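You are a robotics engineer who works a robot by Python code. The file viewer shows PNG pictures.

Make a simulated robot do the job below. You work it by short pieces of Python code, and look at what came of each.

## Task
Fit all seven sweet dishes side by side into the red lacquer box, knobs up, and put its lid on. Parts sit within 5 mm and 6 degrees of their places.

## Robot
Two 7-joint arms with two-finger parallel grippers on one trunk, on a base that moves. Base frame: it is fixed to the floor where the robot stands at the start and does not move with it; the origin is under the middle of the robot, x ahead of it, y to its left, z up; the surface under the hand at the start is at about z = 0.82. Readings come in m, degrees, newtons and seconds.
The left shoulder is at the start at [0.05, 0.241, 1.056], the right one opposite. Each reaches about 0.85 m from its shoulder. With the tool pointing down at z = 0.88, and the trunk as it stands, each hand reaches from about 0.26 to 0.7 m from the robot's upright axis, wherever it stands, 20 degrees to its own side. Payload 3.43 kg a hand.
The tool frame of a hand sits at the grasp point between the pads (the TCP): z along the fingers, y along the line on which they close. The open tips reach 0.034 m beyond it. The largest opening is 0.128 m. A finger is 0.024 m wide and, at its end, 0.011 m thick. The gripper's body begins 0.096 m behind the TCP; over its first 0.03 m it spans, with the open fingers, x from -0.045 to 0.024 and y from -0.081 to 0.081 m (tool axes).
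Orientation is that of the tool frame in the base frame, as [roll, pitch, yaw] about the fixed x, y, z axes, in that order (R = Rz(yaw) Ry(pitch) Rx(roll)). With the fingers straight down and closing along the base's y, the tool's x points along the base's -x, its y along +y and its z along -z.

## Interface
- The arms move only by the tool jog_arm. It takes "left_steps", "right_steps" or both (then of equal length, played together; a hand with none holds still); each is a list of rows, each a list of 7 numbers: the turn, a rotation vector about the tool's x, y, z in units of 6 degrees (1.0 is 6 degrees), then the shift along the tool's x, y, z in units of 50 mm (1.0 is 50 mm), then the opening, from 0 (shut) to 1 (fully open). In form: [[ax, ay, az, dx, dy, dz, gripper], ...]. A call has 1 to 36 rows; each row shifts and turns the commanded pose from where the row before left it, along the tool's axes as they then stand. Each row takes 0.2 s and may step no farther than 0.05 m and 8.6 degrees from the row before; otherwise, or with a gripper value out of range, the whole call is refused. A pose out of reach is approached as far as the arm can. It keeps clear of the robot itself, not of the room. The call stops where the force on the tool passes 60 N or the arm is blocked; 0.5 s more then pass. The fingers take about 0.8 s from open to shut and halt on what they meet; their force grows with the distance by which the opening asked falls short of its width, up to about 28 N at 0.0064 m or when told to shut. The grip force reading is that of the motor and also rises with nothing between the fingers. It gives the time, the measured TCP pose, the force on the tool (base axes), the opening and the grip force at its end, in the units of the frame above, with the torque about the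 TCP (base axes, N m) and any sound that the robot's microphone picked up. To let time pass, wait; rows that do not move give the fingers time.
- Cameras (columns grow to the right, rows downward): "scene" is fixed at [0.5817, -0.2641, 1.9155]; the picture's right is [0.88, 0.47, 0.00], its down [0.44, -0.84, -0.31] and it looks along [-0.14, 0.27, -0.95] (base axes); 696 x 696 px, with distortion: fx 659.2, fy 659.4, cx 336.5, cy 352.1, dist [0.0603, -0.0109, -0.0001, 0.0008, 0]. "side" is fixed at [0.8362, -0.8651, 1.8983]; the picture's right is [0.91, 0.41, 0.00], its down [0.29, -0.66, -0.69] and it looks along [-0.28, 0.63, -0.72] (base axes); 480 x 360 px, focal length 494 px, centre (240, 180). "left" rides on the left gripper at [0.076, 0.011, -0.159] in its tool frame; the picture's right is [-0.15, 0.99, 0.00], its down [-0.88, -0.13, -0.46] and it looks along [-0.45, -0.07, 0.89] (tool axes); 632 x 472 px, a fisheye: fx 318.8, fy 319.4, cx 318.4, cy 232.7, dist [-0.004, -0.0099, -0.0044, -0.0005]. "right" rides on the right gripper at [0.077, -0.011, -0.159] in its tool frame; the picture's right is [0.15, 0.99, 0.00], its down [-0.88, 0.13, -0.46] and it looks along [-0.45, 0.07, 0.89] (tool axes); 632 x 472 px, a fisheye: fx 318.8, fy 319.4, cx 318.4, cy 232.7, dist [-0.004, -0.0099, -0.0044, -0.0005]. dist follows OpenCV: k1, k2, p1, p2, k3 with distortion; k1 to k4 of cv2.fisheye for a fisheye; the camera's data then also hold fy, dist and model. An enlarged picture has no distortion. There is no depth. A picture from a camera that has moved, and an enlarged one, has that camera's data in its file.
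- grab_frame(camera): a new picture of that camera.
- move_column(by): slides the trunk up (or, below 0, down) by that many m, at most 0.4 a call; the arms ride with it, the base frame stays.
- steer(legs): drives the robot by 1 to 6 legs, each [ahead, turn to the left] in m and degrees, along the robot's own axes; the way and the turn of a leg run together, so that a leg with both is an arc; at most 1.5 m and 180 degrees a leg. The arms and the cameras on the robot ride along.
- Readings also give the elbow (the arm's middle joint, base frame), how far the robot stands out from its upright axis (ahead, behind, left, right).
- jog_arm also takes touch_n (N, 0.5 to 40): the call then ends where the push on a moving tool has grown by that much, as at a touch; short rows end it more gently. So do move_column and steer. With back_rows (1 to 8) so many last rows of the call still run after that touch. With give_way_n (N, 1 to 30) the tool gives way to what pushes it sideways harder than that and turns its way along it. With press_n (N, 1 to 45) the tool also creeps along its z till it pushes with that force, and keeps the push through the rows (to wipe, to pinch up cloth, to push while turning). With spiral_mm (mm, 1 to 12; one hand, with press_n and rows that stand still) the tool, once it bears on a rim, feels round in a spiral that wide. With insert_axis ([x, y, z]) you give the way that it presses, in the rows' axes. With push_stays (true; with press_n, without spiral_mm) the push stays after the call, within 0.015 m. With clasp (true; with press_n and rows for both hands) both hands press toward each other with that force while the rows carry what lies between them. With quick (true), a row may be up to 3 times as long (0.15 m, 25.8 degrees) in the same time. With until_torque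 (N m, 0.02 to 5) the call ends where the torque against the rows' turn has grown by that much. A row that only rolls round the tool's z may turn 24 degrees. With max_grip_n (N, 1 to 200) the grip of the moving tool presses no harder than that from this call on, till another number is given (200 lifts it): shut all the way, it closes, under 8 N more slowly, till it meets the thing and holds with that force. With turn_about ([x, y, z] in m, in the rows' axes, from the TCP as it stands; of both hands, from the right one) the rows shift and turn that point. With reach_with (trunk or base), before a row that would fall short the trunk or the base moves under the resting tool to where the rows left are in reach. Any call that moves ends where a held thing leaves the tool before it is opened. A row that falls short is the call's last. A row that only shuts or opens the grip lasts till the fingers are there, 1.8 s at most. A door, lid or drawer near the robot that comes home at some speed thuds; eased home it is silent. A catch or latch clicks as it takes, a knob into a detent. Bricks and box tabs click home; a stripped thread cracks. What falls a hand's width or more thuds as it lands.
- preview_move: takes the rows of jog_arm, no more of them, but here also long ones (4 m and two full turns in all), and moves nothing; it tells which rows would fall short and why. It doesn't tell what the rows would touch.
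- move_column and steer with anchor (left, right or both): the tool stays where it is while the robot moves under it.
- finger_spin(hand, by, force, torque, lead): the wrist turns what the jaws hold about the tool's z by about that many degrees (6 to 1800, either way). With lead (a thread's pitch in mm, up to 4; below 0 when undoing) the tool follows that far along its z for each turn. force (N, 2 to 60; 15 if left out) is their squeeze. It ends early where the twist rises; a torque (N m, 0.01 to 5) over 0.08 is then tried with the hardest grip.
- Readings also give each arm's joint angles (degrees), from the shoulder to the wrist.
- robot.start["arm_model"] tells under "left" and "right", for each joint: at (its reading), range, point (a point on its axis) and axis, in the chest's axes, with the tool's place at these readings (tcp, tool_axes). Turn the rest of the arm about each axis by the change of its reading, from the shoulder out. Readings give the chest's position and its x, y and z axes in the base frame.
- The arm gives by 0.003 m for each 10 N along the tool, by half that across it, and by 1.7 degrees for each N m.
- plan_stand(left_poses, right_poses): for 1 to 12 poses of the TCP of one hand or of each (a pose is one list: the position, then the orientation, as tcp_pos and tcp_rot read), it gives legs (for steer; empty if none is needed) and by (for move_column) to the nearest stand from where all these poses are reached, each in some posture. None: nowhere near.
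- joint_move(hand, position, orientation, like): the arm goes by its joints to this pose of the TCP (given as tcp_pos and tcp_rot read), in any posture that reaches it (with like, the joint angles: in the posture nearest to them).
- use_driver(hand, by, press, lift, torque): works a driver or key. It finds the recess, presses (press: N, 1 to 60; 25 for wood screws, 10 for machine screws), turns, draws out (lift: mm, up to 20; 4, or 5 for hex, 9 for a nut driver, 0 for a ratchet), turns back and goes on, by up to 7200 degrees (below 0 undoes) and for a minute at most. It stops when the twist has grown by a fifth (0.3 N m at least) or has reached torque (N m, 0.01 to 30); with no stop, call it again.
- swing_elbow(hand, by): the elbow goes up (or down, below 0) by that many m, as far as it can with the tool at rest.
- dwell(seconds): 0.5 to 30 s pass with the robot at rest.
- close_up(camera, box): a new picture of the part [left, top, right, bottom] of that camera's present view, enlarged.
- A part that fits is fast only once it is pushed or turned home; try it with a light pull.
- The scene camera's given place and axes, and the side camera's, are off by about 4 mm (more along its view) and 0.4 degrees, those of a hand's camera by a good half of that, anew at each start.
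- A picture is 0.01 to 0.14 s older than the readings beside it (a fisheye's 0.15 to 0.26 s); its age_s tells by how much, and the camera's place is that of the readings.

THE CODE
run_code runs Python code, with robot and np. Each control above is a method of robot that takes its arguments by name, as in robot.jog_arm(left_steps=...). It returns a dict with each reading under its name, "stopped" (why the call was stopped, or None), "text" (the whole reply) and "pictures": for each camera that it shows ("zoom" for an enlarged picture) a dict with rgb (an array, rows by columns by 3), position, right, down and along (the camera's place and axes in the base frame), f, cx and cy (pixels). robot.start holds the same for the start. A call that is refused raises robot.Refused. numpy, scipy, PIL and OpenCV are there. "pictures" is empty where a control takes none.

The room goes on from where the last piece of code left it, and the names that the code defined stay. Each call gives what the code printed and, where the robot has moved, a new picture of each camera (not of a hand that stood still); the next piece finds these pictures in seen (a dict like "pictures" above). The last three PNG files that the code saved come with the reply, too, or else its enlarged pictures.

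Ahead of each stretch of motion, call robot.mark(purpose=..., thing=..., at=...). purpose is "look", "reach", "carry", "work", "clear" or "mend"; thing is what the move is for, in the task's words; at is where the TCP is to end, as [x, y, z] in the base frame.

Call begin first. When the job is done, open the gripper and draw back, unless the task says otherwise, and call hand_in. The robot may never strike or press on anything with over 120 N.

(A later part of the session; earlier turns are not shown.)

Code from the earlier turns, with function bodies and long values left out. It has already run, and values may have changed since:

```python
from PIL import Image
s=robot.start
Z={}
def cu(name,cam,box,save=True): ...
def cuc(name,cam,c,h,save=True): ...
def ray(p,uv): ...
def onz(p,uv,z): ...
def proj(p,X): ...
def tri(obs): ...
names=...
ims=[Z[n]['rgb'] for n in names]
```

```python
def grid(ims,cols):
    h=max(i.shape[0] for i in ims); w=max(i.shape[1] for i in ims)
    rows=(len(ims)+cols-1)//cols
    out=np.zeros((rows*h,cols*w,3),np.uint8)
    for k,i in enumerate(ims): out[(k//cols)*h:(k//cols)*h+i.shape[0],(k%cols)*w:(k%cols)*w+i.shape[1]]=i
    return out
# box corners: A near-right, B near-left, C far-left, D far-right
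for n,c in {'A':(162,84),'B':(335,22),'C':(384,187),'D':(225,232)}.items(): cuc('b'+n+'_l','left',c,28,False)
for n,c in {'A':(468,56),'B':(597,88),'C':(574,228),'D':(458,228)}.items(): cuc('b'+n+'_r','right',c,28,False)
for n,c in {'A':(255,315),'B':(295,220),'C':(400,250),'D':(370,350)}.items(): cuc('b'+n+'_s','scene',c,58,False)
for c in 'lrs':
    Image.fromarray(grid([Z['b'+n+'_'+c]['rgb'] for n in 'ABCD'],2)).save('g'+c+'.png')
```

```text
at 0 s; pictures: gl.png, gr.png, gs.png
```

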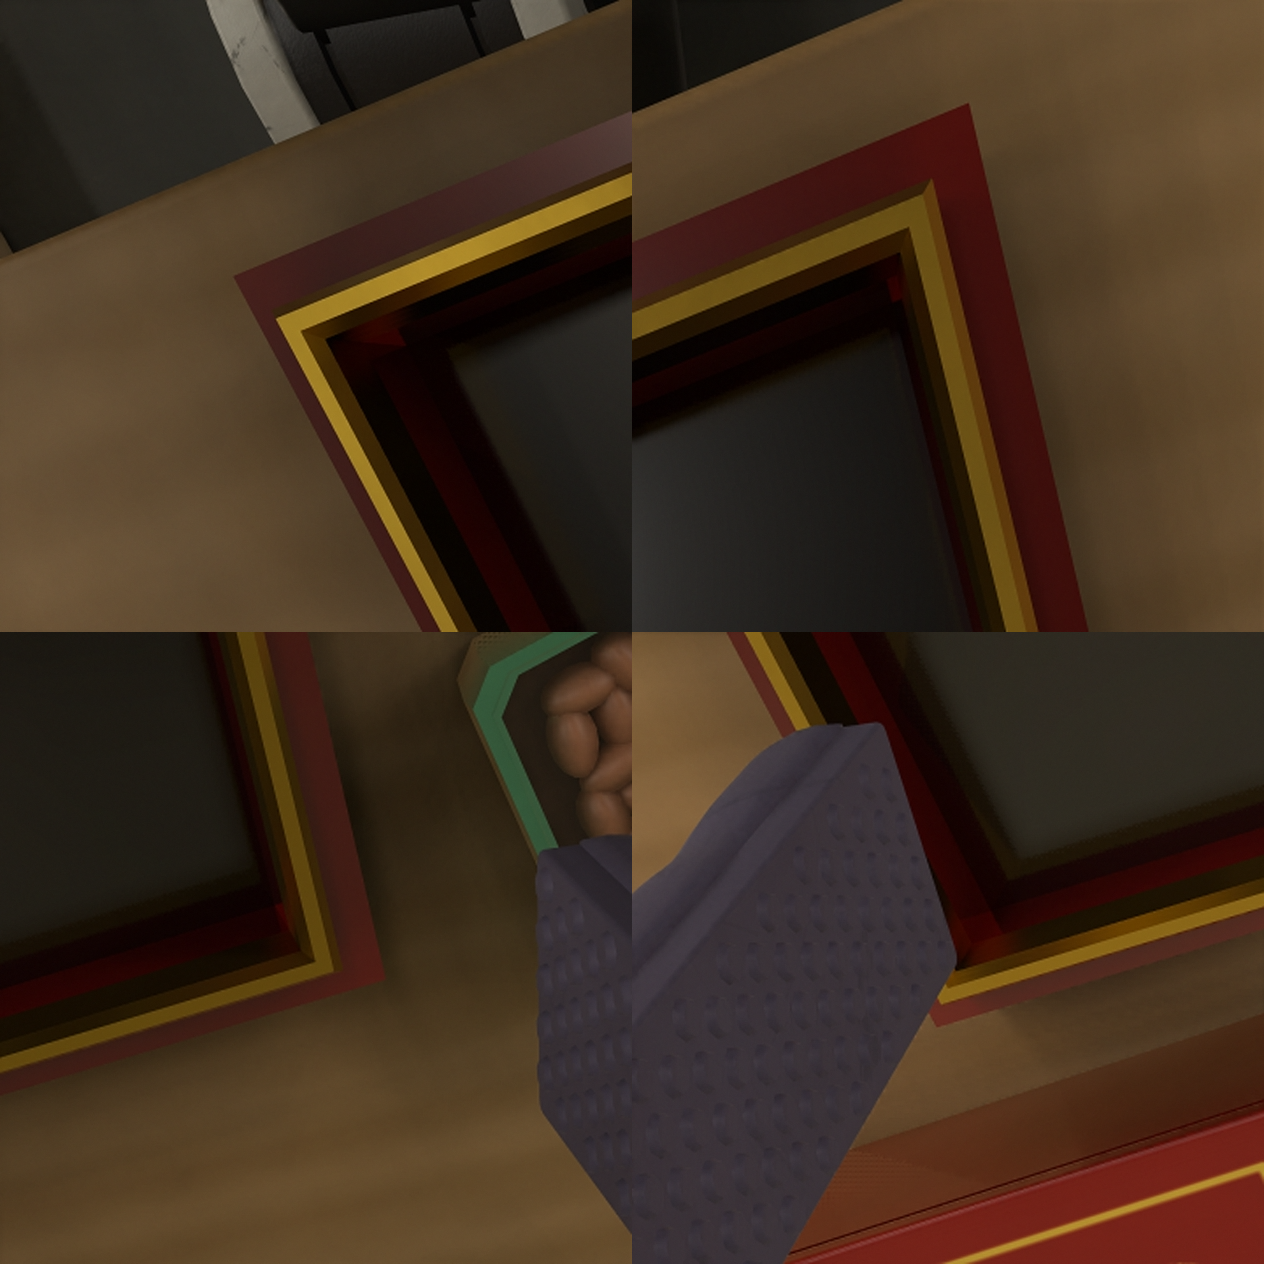

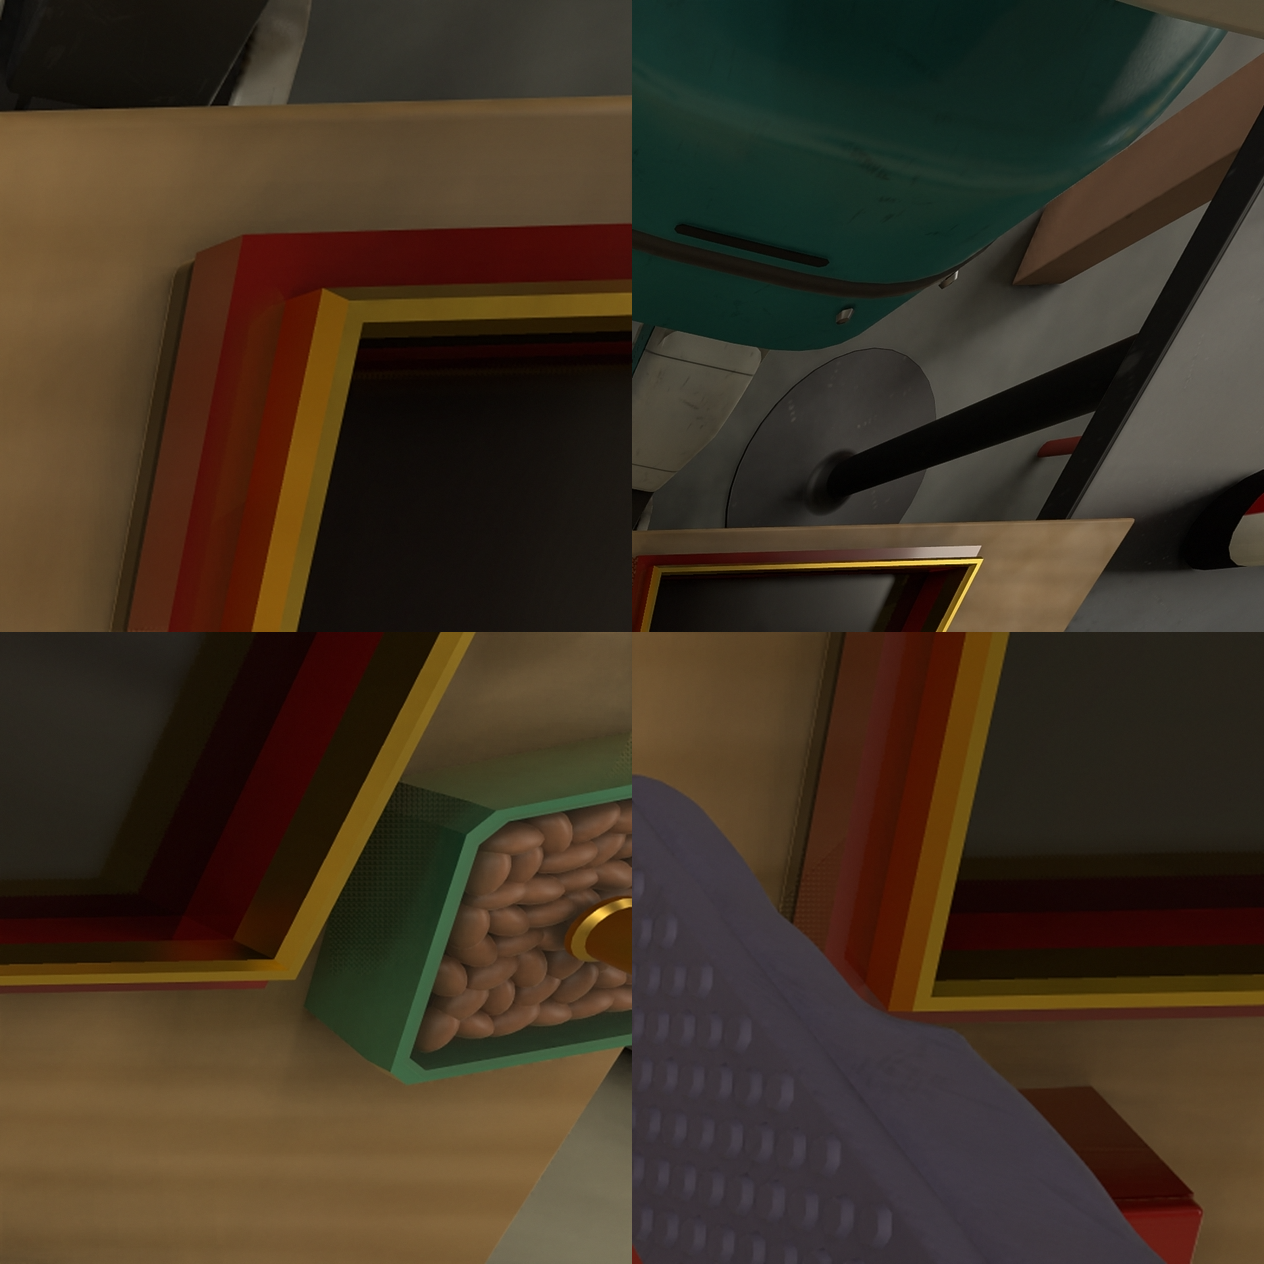

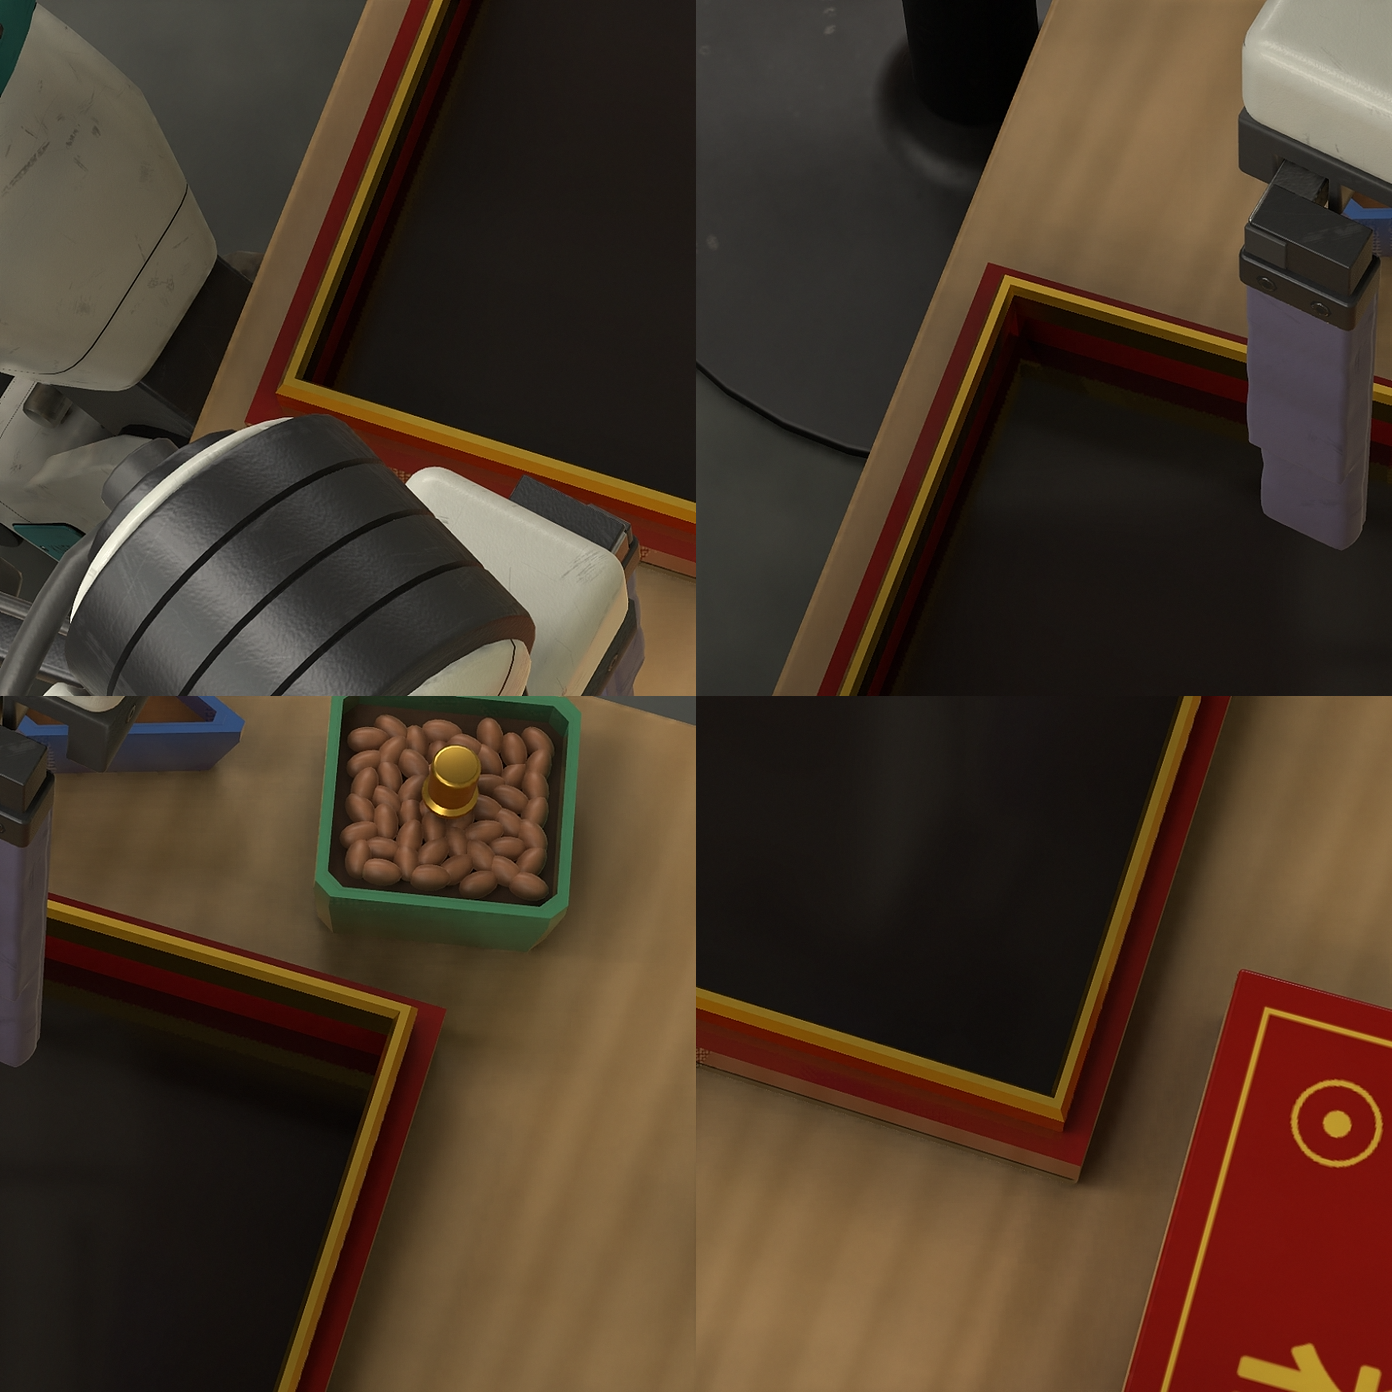

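```python
from scipy.optimize import least_squares
from scipy.spatial.transform import Rotation as Rot
OBS={
'rA':[('bA_l',(234,276)),('bA_r',(243,236)),('bA_s',(245,420))],
'rB':[('bB_l',(337,103)),('bB_s',(293,263)),('bB_r',(349,546))],
'rC':[('bC_l',(385,348)),('bC_s',(446,314)),('bC_r',(265,355)),('Q_d',((1638-960)/2,536/2))],
'rD':[('bD_l',(304,395)),('bD_s',(384,470))],
'goA':[('bA_l',(277,319)),('bA_r',(350,299))],
'goB':[('bB_l',(292,194)),('bB_s',(309,276))],
'giA':[('bA_l',(302,331)),('bA_r',(364,323))],
'giB':[('bB_l',(276,228)),('bB_s',(316,288))],
'giC':[('bC_l',(315,329)),('bC_r',(277,328)),('bC_s',(399,320))],
'kL1':[('L1_s',(335,345)),('L1_r',(367,382)),('L1_d',(235,152))],
'kL2':[('L2_s',(339,259)),('L2_d',(236,132))],
'kP':[('P_s',(343,349)),('P_d',(239.5,141.5))],
'kS1':[('S1_s',(341,338)),('S1_d',(230.5,145))],
'kQ':[('Q_s',(457,320)),('Q_l',(310,375)),('Q_d',(330.5,154.5))],
'kM':[('M_s',(323,337)),('M_r',(293,353)),('M_d',(244.5,154))],
'kS2':[('S2_l',(309,341)),('Q_d',(129,110.5))],
'klid':[('lid_s',(361,323)),('lid_d',(250,136))],
'd1':[('lid_s',(220,121)),('lid_d',(150,57)),('box_l',(346,616)),('bD_s',(640,428))],
'd2':[('lid_s',(562,216)),('lid_d',(370,91))],
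'd3':[('lid_s',(132,456)),('lid_d',(115,224))],
'd4':[('lid_s',(490,560)),('lid_d',(353,265))],
'L1a':[('L1_s',(319,17)),('L1_r',(590,247)),('L1_d',(217,15.5))],
'L1b':[('L1_s',(162,667)),('L1_r',(132,339)),('L1_d',(132,331.5))],
'L1c':[('L1_s',(556,372)),('L1_r',(447,527)),('L1_d',(363,175))],
'Ma':[('M_s',(570,486)),('M_r',(254,541)),('M_d',(395.5,234))],
'Mb':[('M_r',(189,127)),('M_d',(81.5,203))],
'Qa':[('Q_s',(351,231)),('Q_l',(383,175)),('Q_d',(270,134))],
'Qb':[('Q_s',(581,267)),('Q_l',(447,417)),('Q_d',(397.5,143.5))],
'Qc':[('Q_s',(316,432)),('Q_l',(121,296)),('Q_d',(260.5,214))],
}
for k,o in OBS.items():
    X,res=tri([(Z[n],uv) for n,uv in o]); print(k,X,res*1000)
CAMS='sdlr'
def corr(p,c):
    q=dict(p); R=Rot.from_rotvec(c[3:]).as_matrix()
    q['position']=p['position']+c[:3]
    for a in ('right','down','along'): q[a]=R@p[a]
    return q
keys=list(OBS)
X0=np.array([tri([(Z[n],uv) for n,uv in OBS[k]])[0] for k in keys])
def resid(x):
    C=x[:24].reshape(4,6); X=x[24:].reshape(-1,3); r=[]
    for k,P in zip(keys,X):
        for n,uv in OBS[k]:
            r+=list((proj(corr(Z[n],C[CAMS.index(n[-1])]),P)[0]-uv)/1.0)
    for i in range(4):
        s=(0.004,np.radians(.4)) if i<2 else (0.002,np.radians(.22))
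        r+=list(C[i,:3]/s[0])+list(C[i,3:]/s[1])
    return np.array(r)
sol=least_squares(resid,np.r_[np.zeros(24),X0.ravel()],x_scale=0.001)
C=sol.x[:24].reshape(4,6); PX=dict(zip(keys,sol.x[24:].reshape(-1,3)))
print(C[:,:3]*1000,np.degrees(C[:,3:]),np.sqrt(np.mean(sol.fun**2)),abs(sol.fun).max())
for k in keys: print(k,PX[k])
```

```text
rA [0.2584 0.0058 0.8468] [3.0188 6.878  9.6532]
rB [0.217  0.2496 0.8469] [3.8871 9.8828 6.6062]
rC [0.4601 0.2892 0.8504] [4.3521 7.9427 3.7007 3.0076]
rD [0.4996 0.0466 0.8483] [6.0347 6.0347]
goA [0.2705 0.0198 0.8603] [1.7502 1.7502]
goB [0.2218 0.2439 0.8495] [6.4678 6.4678]
giA [0.2726 0.0228 0.8603] [1.863 1.863]
giB [0.2252 0.2415 0.849 ] [6.1333 6.1333]
giC [0.4493 0.2747 0.861 ] [5.9912 3.95   6.9636]
kL1 [ 0.3805 -0.293   0.869 ] [9.7821 7.3539 2.5234]
kL2 [0.6225 0.294  0.8739] [5.1982 5.1982]
kP [ 0.543  -0.299   0.8767] [4.9784 4.9784]
kS1 [ 0.7061 -0.2639  0.8762] [4.4837 4.4837]
kQ [0.4296 0.3506 0.8751] [6.8422 3.9445 3.7203]
kM [ 0.405  -0.1207  0.8757] [7.4965 5.4711 3.3909]
kS2 [0.3165 0.3448 0.8728] [0.5809 0.5809]
klid [0.6609 0.0155 0.8933] [4.501 4.501]
d1 [0.5579 0.0843 0.8686] [5.3107 4.5923 6.3187 5.4171]
d2 [0.7281 0.1162 0.8718] [5.1354 5.1354]
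d3 [ 0.5933 -0.0878  0.873 ] [4.7877 4.7877]
d4 [ 0.7626 -0.0529  0.8716] [4.5502 4.5502]
L1a [ 0.3174 -0.2057  0.8538] [9.4448 7.5878 1.9135]
L1b [ 0.3797 -0.402   0.8499] [10.3043  7.9029  2.9958]
L1c [ 0.4436 -0.2676  0.8518] [9.4494 7.0909 2.542 ]
Ma [ 0.4792 -0.122   0.8569] [7.3097 5.0919 3.6198]
Mb [ 0.3467 -0.159   0.8527] [2.4315 2.4315]
Qa [0.3857 0.3726 0.8592] [7.1684 3.929  3.9694]
Qb [0.4528 0.3947 0.8582] [7.1857 3.563  4.5778]
Qc [0.4064 0.3073 0.8577] [7.4126 4.2425 3.652 ]
[[ 3.1678  2.6847 -4.399 ]
 [ 0.4279 -1.2161  1.2623]
 [ 0.1538  0.7386 -2.7696]
 [-1.0528 -1.1058  3.5538]] [[ 0.3297 -0.3831 -0.1453]
 [-0.0274 -0.1837 -0.0163]
 [ 0.216  -0.0614  0.0514]
 [-0.0154  0.0911 -0.025 ]] 0.5632753707594595 2.194568793900089
rA [0.2614 0.0105 0.8433]
rB [0.22   0.2547 0.8447]
rC [0.4643 0.2966 0.8439]
rD [0.506  0.052  0.8439]
goA [0.2694 0.0219 0.8573]
goB [0.2308 0.247  0.8566]
giA [0.2716 0.0249 0.8572]
giB [0.2337 0.2448 0.8557]
giC [0.4546 0.2828 0.8543]
kL1 [ 0.3843 -0.291   0.8657]
kL2 [0.6296 0.3032 0.8672]
kP [ 0.5482 -0.2924  0.865 ]
kS1 [ 0.7128 -0.2573  0.8661]
kQ [0.4347 0.3589 0.8668]
kM [ 0.4087 -0.1159  0.8656]
kS2 [0.3175 0.3487 0.8667]
klid [0.6677 0.0234 0.8856]
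d1 [0.5648 0.0901 0.8636]
d2 [0.7354 0.1244 0.8649]
d3 [ 0.5995 -0.08    0.8634]
d4 [ 0.77   -0.0454  0.8638]
L1a [ 0.3205 -0.2029  0.847 ]
L1b [ 0.3837 -0.4     0.848 ]
L1c [ 0.4479 -0.2656  0.8473]
Ma [ 0.4843 -0.1177  0.8484]
Mb [ 0.3471 -0.1592  0.8483]
Qa [0.3902 0.3818 0.8496]
Qb [0.458  0.4038 0.8493]
Qc [0.4112 0.3145 0.85  ]
at 0 s; pictures: none, as the robot has not moved
```

```python
# refit with a level table
grp={'r':['rA','rB','rC','rD'],'g':['goA','goB','giA','giB','giC'],'k':['kL1','kL2','kP','kS1','kQ','kM','kS2'],'d':['d1','d2','d3','d4'],'rim':['L1a','L1b','L1c','Ma','Mb','Qa','Qb','Qc']}
def resid2(x):
    r=list(resid(x)); X=dict(zip(keys,x[24:].reshape(-1,3)))
    for g in grp.values():
        z=np.array([X[k][2] for k in g]); r+=list((z-z.mean())/0.0001)
    return np.array(r)
sol=least_squares(resid2,sol.x,x_scale=0.001)
C=sol.x[:24].reshape(4,6); PX=dict(zip(keys,sol.x[24:].reshape(-1,3)))
print(C[:,:3]*1000,np.degrees(C[:,3:]),np.sqrt(np.mean(sol.fun**2)),abs(sol.fun).max())
for k in keys: print(k,PX[k])
def cz(n): return corr(Z[n],C[CAMS.index(n[-1])])
zr=PX['L1a'][2]
man={'P':('P_s',[(607,163),(614,175),(373,493),(339,513),(79,543),(71,530),(320,211),(353,192)]),
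'S1':('S1_s',[(244,231),(268,214),(526,263),(529,279),(219,517),(206,507)]),
'Q':('Q_s',[(333,243),(351,231),(567,252),(581,267),(568,460),(549,474),(332,451),(316,432)]),
'L2':('L2_s',[(122,167),(137,147),(605,86),(612,97),(237,618),(224,616)]),
'L1':('L1_s',[(305,20),(319,17),(556,372),(553,393),(172,674),(162,667)]),
'M':('M_r',[(189,127),(199,120),(426,315),(427,334),(254,541),(244,539)]),
'S2':('S2_l',[(403,123),(414,133),(294,549),(283,552),(163,342),(169,314)])}
def inter(a,b,c,d):
    t=np.linalg.solve(np.array([b-a,c-d]).T,c-a); return a+t[0]*(b-a)
SH={}
for k,(n,uv) in man.items():
    P=onz(cz(n),uv,zr)[:,:2]; m=len(P)
    V=np.array([inter(P[(i-1)%m],P[i],P[(i+1)%m],P[(i+2)%m]) for i in range(0,m,2)])
    SH[k]=V[::-1]
    print(k,'sides',np.linalg.norm(V-np.roll(V,1,0),axis=1),'cent',V.mean(0),'knob',PX['k'+k][:2])
im=Z['box_l']['rgb'].astype(float)
Image.fromarray(np.clip(im*3,0,255).astype(np.uint8)).save('e.png')
```

```text
[[ 2.0369  1.7783 -4.0618]
 [ 1.5381 -0.0711  1.7376]
 [ 0.8277  0.6562 -3.1493]
 [-1.7214 -1.083   3.7303]] [[ 0.3767 -0.4749 -0.1648]
 [-0.0843 -0.1256 -0.053 ]
 [ 0.3208 -0.0367  0.0184]
 [-0.0519 -0.1352  0.022 ]] 0.7568053410418506 3.2347607456430296
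rA [0.2619 0.0108 0.8426]
rB [0.2201 0.2556 0.8427]
rC [0.465  0.2975 0.8428]
rD [0.5066 0.0523 0.8427]
goA [0.2696 0.0222 0.8555]
goB [0.2312 0.2478 0.8554]
giA [0.2718 0.0252 0.8555]
giB [0.2343 0.2454 0.8554]
giC [0.4549 0.2828 0.8553]
kL1 [ 0.385  -0.2909  0.8663]
kL2 [0.6304 0.3041 0.8663]
kP [ 0.5488 -0.2925  0.8663]
kS1 [ 0.7133 -0.2573  0.8663]
kQ [0.4354 0.3595 0.8663]
kM [ 0.4094 -0.1159  0.8663]
kS2 [0.3181 0.3493 0.8663]
klid [0.6684 0.0235 0.8855]
d1 [0.5654 0.0904 0.8635]
d2 [0.7363 0.1252 0.8635]
d3 [ 0.6001 -0.08    0.8635]
d4 [ 0.7707 -0.0453  0.8635]
L1a [ 0.3215 -0.203   0.8489]
L1b [ 0.3844 -0.3999  0.849 ]
L1c [ 0.4486 -0.2656  0.8489]
Ma [ 0.485  -0.1178  0.849 ]
Mb [ 0.3479 -0.1593  0.849 ]
Qa [0.3908 0.3825 0.849 ]
Qb [0.4587 0.4045 0.8489]
Qc [0.4119 0.3153 0.849 ]
P sides [0.0752 0.1074 0.0753 0.1074] cent [ 0.549  -0.2928] knob [ 0.5488 -0.2925]
S1 sides [0.0753 0.0758 0.1064] cent [ 0.7132 -0.2573] knob [ 0.7133 -0.2573]
Q sides [0.076  0.0761 0.0767 0.0761] cent [0.4355 0.3594] knob [0.4354 0.3595]
L2 sides [0.1523 0.1532 0.2163] cent [0.6304 0.3044] knob [0.6304 0.3041]
L1 sides [0.2157 0.152  0.1524] cent [ 0.3851 -0.2909] knob [ 0.385  -0.2909]
M sides [0.152  0.107  0.1076] cent [ 0.4095 -0.1162] knob [ 0.4094 -0.1159]
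S2 sides [0.075  0.1048 0.0737] cent [0.3179 0.3495] knob [0.3181 0.3493]
at 0 s; pictures: e.png
```

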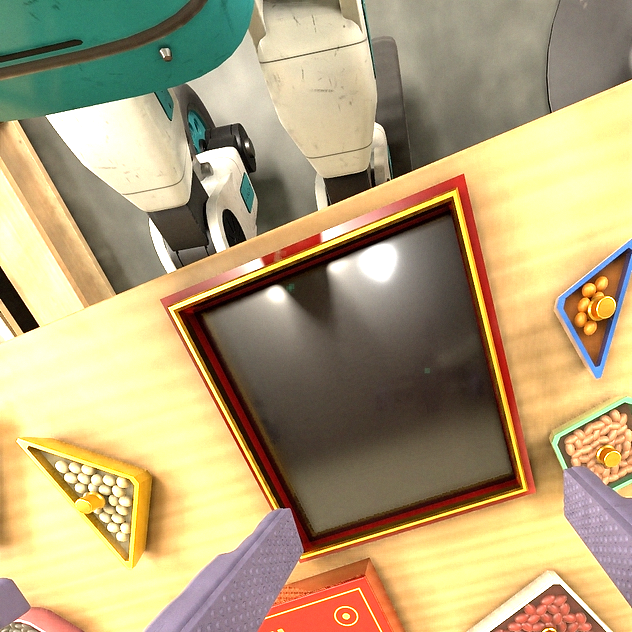

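```python
def R2(a): return np.array([[np.cos(a),-np.sin(a)],[np.sin(a),np.cos(a)]])
def area(V): return 0.5*np.sum(V[:,0]*np.roll(V[:,1],-1)-V[:,1]*np.roll(V[:,0],-1))
def ccw(V): return V if area(V)>0 else V[::-1]
def inset(V,g):
    n=len(V); L=[]
    for i in range(n):
        a,b=V[i],V[(i+1)%n]; t=(b-a)/np.linalg.norm(b-a); nn=np.array([-t[1],t[0]]); L.append((a+g*nn,b+g*nn))
    return np.array([inter(*L[i-1],*L[i]) for i in range(n)])
def trian(h): V=np.array([[0,-h/2],[h/2,0],[0,h/2]]); return V-V.mean(0)   # apex along +x
q=1/(2*np.sqrt(2))/2
UN={'L':trian(1.),'M':trian(2**-.5),'S':trian(.5),'Q':np.array([[q,-q],[q,q],[-q,q],[-q,-q]])}
Pa=np.array([[0,0],[.5,0],[.75,.25],[.25,.25]]); Pa=Pa-Pa.mean(0); Pb=ccw(Pa*[1,-1])
def fitpose(U,V):
    V=ccw(V); c=V.mean(0); best=None
    for s_ in range(len(V)):
        W=np.roll(V,s_,0)-c
        a=np.arctan2(np.sum(U[:,0]*W[:,1]-U[:,1]*W[:,0]),np.sum(U*W))
        e=np.abs(U@R2(a).T-W).max()
        if best is None or e<best[2]-1e-9: best=(c,a,e)
    return best
S0=0.218
print(fitpose(Pa*S0,SH['P'])[2],fitpose(Pb*S0,SH['P'])[2])
UN['P']=Pa if fitpose(Pa*S0,SH['P'])[2]<fitpose(Pb*S0,SH['P'])[2] else Pb
POSE={}
for k,V in SH.items():
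    c,a,e=fitpose(inset(UN[k[0]]*S0,.0005),V); POSE[k]=np.r_[c,a]; print(k,c,np.degrees(a),e)
Vb=np.array([PX[k][:2] for k in ['rA','rD','rC','rB']])
bc=Vb.mean(0); d=(Vb[1]-Vb[0])+(Vb[2]-Vb[3]); ba=np.arctan2(d[1],d[0]); print('box',bc,np.degrees(ba),np.linalg.norm(Vb-np.roll(Vb,1,0),axis=1))
Vl=np.array([PX[k][:2] for k in ['d3','d4','d2','d1']]); d=(Vl[1]-Vl[0])+(Vl[2]-Vl[3]); la=np.arctan2(d[1],d[0]); print('lid',Vl.mean(0),np.degrees(la))
T0={'La':[(0,0),(1,0),(.5,.5)],'Lb':[(0,0),(.5,.5),(0,1)],'M':[(1,1),(.5,1),(1,.5)],'Sa':[(1,0),(1,.5),(.75,.25)],'Q':[(.5,.5),(.75,.25),(1,.5),(.75,.75)],'Sb':[(.5,.5),(.75,.75),(.25,.75)],'P':[(0,1),(.25,.75),(.75,.75),(.5,1)]}
T0={k:np.array(v,float)-.5 for k,v in T0.items()}
if fitpose(UN['P'],T0['P'])[2]>.01: T0={k:v[:,::-1] for k,v in T0.items()}
def wrap(a,p=360): return (a+p/2)%p-p/2
shl={'l':np.array([.05,.241]),'r':np.array([.05,-.241])}
hand={'L1':'r','M':'r','P':'r','S1':'r','L2':'l','Q':'l','S2':'l'}
LAY={}
for rot in range(4):
    print('rot',rot); LAY[rot]={}
    for t,V in T0.items():
        c,a,e=fitpose(UN[t[0]],V@R2(rot*np.pi/2).T); LAY[rot][t]=(c,a)
        w=bc+R2(ba)@c*S0
        s_='  %s %s '%(t,w)
        for k in POSE:
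            if k[0]==t[0]: s_+=' | %s turn %.0f dist %.3f'%(k,wrap(np.degrees(a+ba-POSE[k][2]),{'Q':90,'P':180}.get(k,360)),np.linalg.norm(w-shl[hand[k]]))
        print(s_)
```

```text
0.024477714463794004 0.0014189409360352567
P [ 0.549  -0.2928] -100.89678455185877 0.0003284183001837915
S1 [ 0.7132 -0.2573] 152.56336316083923 0.00026966021632394976
Q [0.4355 0.3594] -68.51072211522037 0.00028946728214750486
L2 [0.6304 0.3044] 170.87758595493435 0.0004548176782479818
L1 [ 0.3851 -0.2909] 18.816341339406932 0.00041033301195071703
M [ 0.4095 -0.1162] 105.52604838418321 0.00030116299288156234
S2 [0.3179 0.3495] -105.52512166443097 0.0011751967108989403
box [0.3634 0.1541] 9.676726023765967 [0.2484 0.2482 0.2487 0.2485]
lid [0.6681 0.0226] 11.511790877147744
rot 0
  La [0.3756 0.0824]  | L2 turn -71 dist 0.362 | L1 turn 81 dist 0.459
  Lb [0.2918 0.1418]  | L2 turn -161 dist 0.261 | L1 turn -9 dist 0.453
  M [0.4228 0.2379]  | M turn -51 dist 0.607
  Sa [0.4621 0.1156]  | S1 turn 37 dist 0.545 | S2 turn -65 dist 0.431
  Q [0.4171 0.1632]  | Q turn 33 dist 0.375
  Sb [0.3573 0.1899]  | S1 turn 127 dist 0.529 | S2 turn 25 dist 0.312
  P [0.3228 0.2301]  | P turn -69 dist 0.544
rot 1
  La [0.435  0.1663]  | L2 turn 19 dist 0.392 | L1 turn 171 dist 0.560
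  Lb [0.3756 0.0824]  | L2 turn -71 dist 0.362 | L1 turn 81 dist 0.459
  M [0.2796 0.2135]  | M turn 39 dist 0.509
  Sa [0.4019 0.2528]  | S1 turn 127 dist 0.606 | S2 turn 25 dist 0.352
  Q [0.3543 0.2078]  | Q turn 33 dist 0.306
  Sb [0.3276 0.1479]  | S1 turn -143 dist 0.478 | S2 turn 115 dist 0.293
  P [0.2874 0.1135]  | P turn 21 dist 0.427
rot 2
  La [0.3512 0.2257]  | L2 turn 109 dist 0.302 | L1 turn -99 dist 0.555
  Lb [0.435  0.1663]  | L2 turn 19 dist 0.392 | L1 turn 171 dist 0.560
  M [0.304  0.0702]  | M turn 129 dist 0.402
  Sa [0.2647 0.1925]  | S1 turn -143 dist 0.484 | S2 turn 115 dist 0.220
  Q [0.3097 0.1449]  | Q turn 33 dist 0.277
  Sb [0.3695 0.1182]  | S1 turn -53 dist 0.481 | S2 turn -155 dist 0.342
  P [0.404 0.078]  | P turn -69 dist 0.477
rot 3
  La [0.2918 0.1418]  | L2 turn -161 dist 0.261 | L1 turn -9 dist 0.453
  Lb [0.3512 0.2257]  | L2 turn 109 dist 0.302 | L1 turn -99 dist 0.555
  M [0.4473 0.0946]  | M turn -141 dist 0.520
  Sa [0.325  0.0554]  | S1 turn -53 dist 0.404 | S2 turn -155 dist 0.332
  Q [0.3726 0.1003]  | Q turn 33 dist 0.352
  Sb [0.3992 0.1602]  | S1 turn 37 dist 0.532 | S2 turn -65 dist 0.358
  P [0.4394 0.1947]  | P turn 21 dist 0.584
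at 0 s; pictures: none, as the robot has not moved
```

```python
def Rrpy(r): return Rot.from_euler('xyz',r,degrees=True).as_matrix()
print(repr(s['left_tcp_pos']),repr(s['left_tcp_rot']))
def intool(p,uv,h,zt=0.034,rd=s):
    R=Rrpy(rd[h+'_tcp_rot']); t=np.array(rd[h+'_tcp_pos'])
    o=R.T@(p['position']-t); d=ray(p,uv)@R
    return o+d*((zt-o[2])/d[:,2])[:,None]
for f in (lambda n:Z[n],cz):
    print(intool(f('bD_l'),[(251,91),(325,328)],'left'),intool(f('bC_l'),[(540,218),(541,476)],'left'))
cuc('f1_r','right',(215,195),28,False);cuc('f2_r','right',(415,225),28,False)
cuc('f1_l','left',(215,222),28,False);cuc('f2_l','left',(420,192),28,False)
Image.fromarray(np.clip(grid([Z[n]['rgb'] for n in ['f1_r','f2_r','f1_l','f2_l']],2)*1.6,0,255).astype(np.uint8)).save('f.png')
cuc('bD_d','side',(255,178),40,False);cuc('lidk_d','side',(314,208),40,False);cuc('lidc_d','side',(280,238),40,False);cuc('fing_d','side',(240,85),40,False)
Image.fromarray(grid([Z[n]['rgb'] for n in ['bD_d','lidk_d','lidc_d','fing_d']],2)).resize((1920,1440),Image.LANCZOS).save('g.png')
```

```text
[0.3899, 0.2047, 1.0737] [-180.0, 0.1, 179.9]
[[ 0.0104 -0.0679  0.034 ]
 [-0.0134 -0.068   0.034 ]] [[ 0.011   0.0642  0.034 ]
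 [-0.0127  0.0642  0.034 ]]
[[ 0.0106 -0.0647  0.034 ]
 [-0.0127 -0.0648  0.034 ]] [[ 0.011   0.0652  0.034 ]
 [-0.0124  0.0652  0.034 ]]
at 0 s; pictures: f.png, g.png
```

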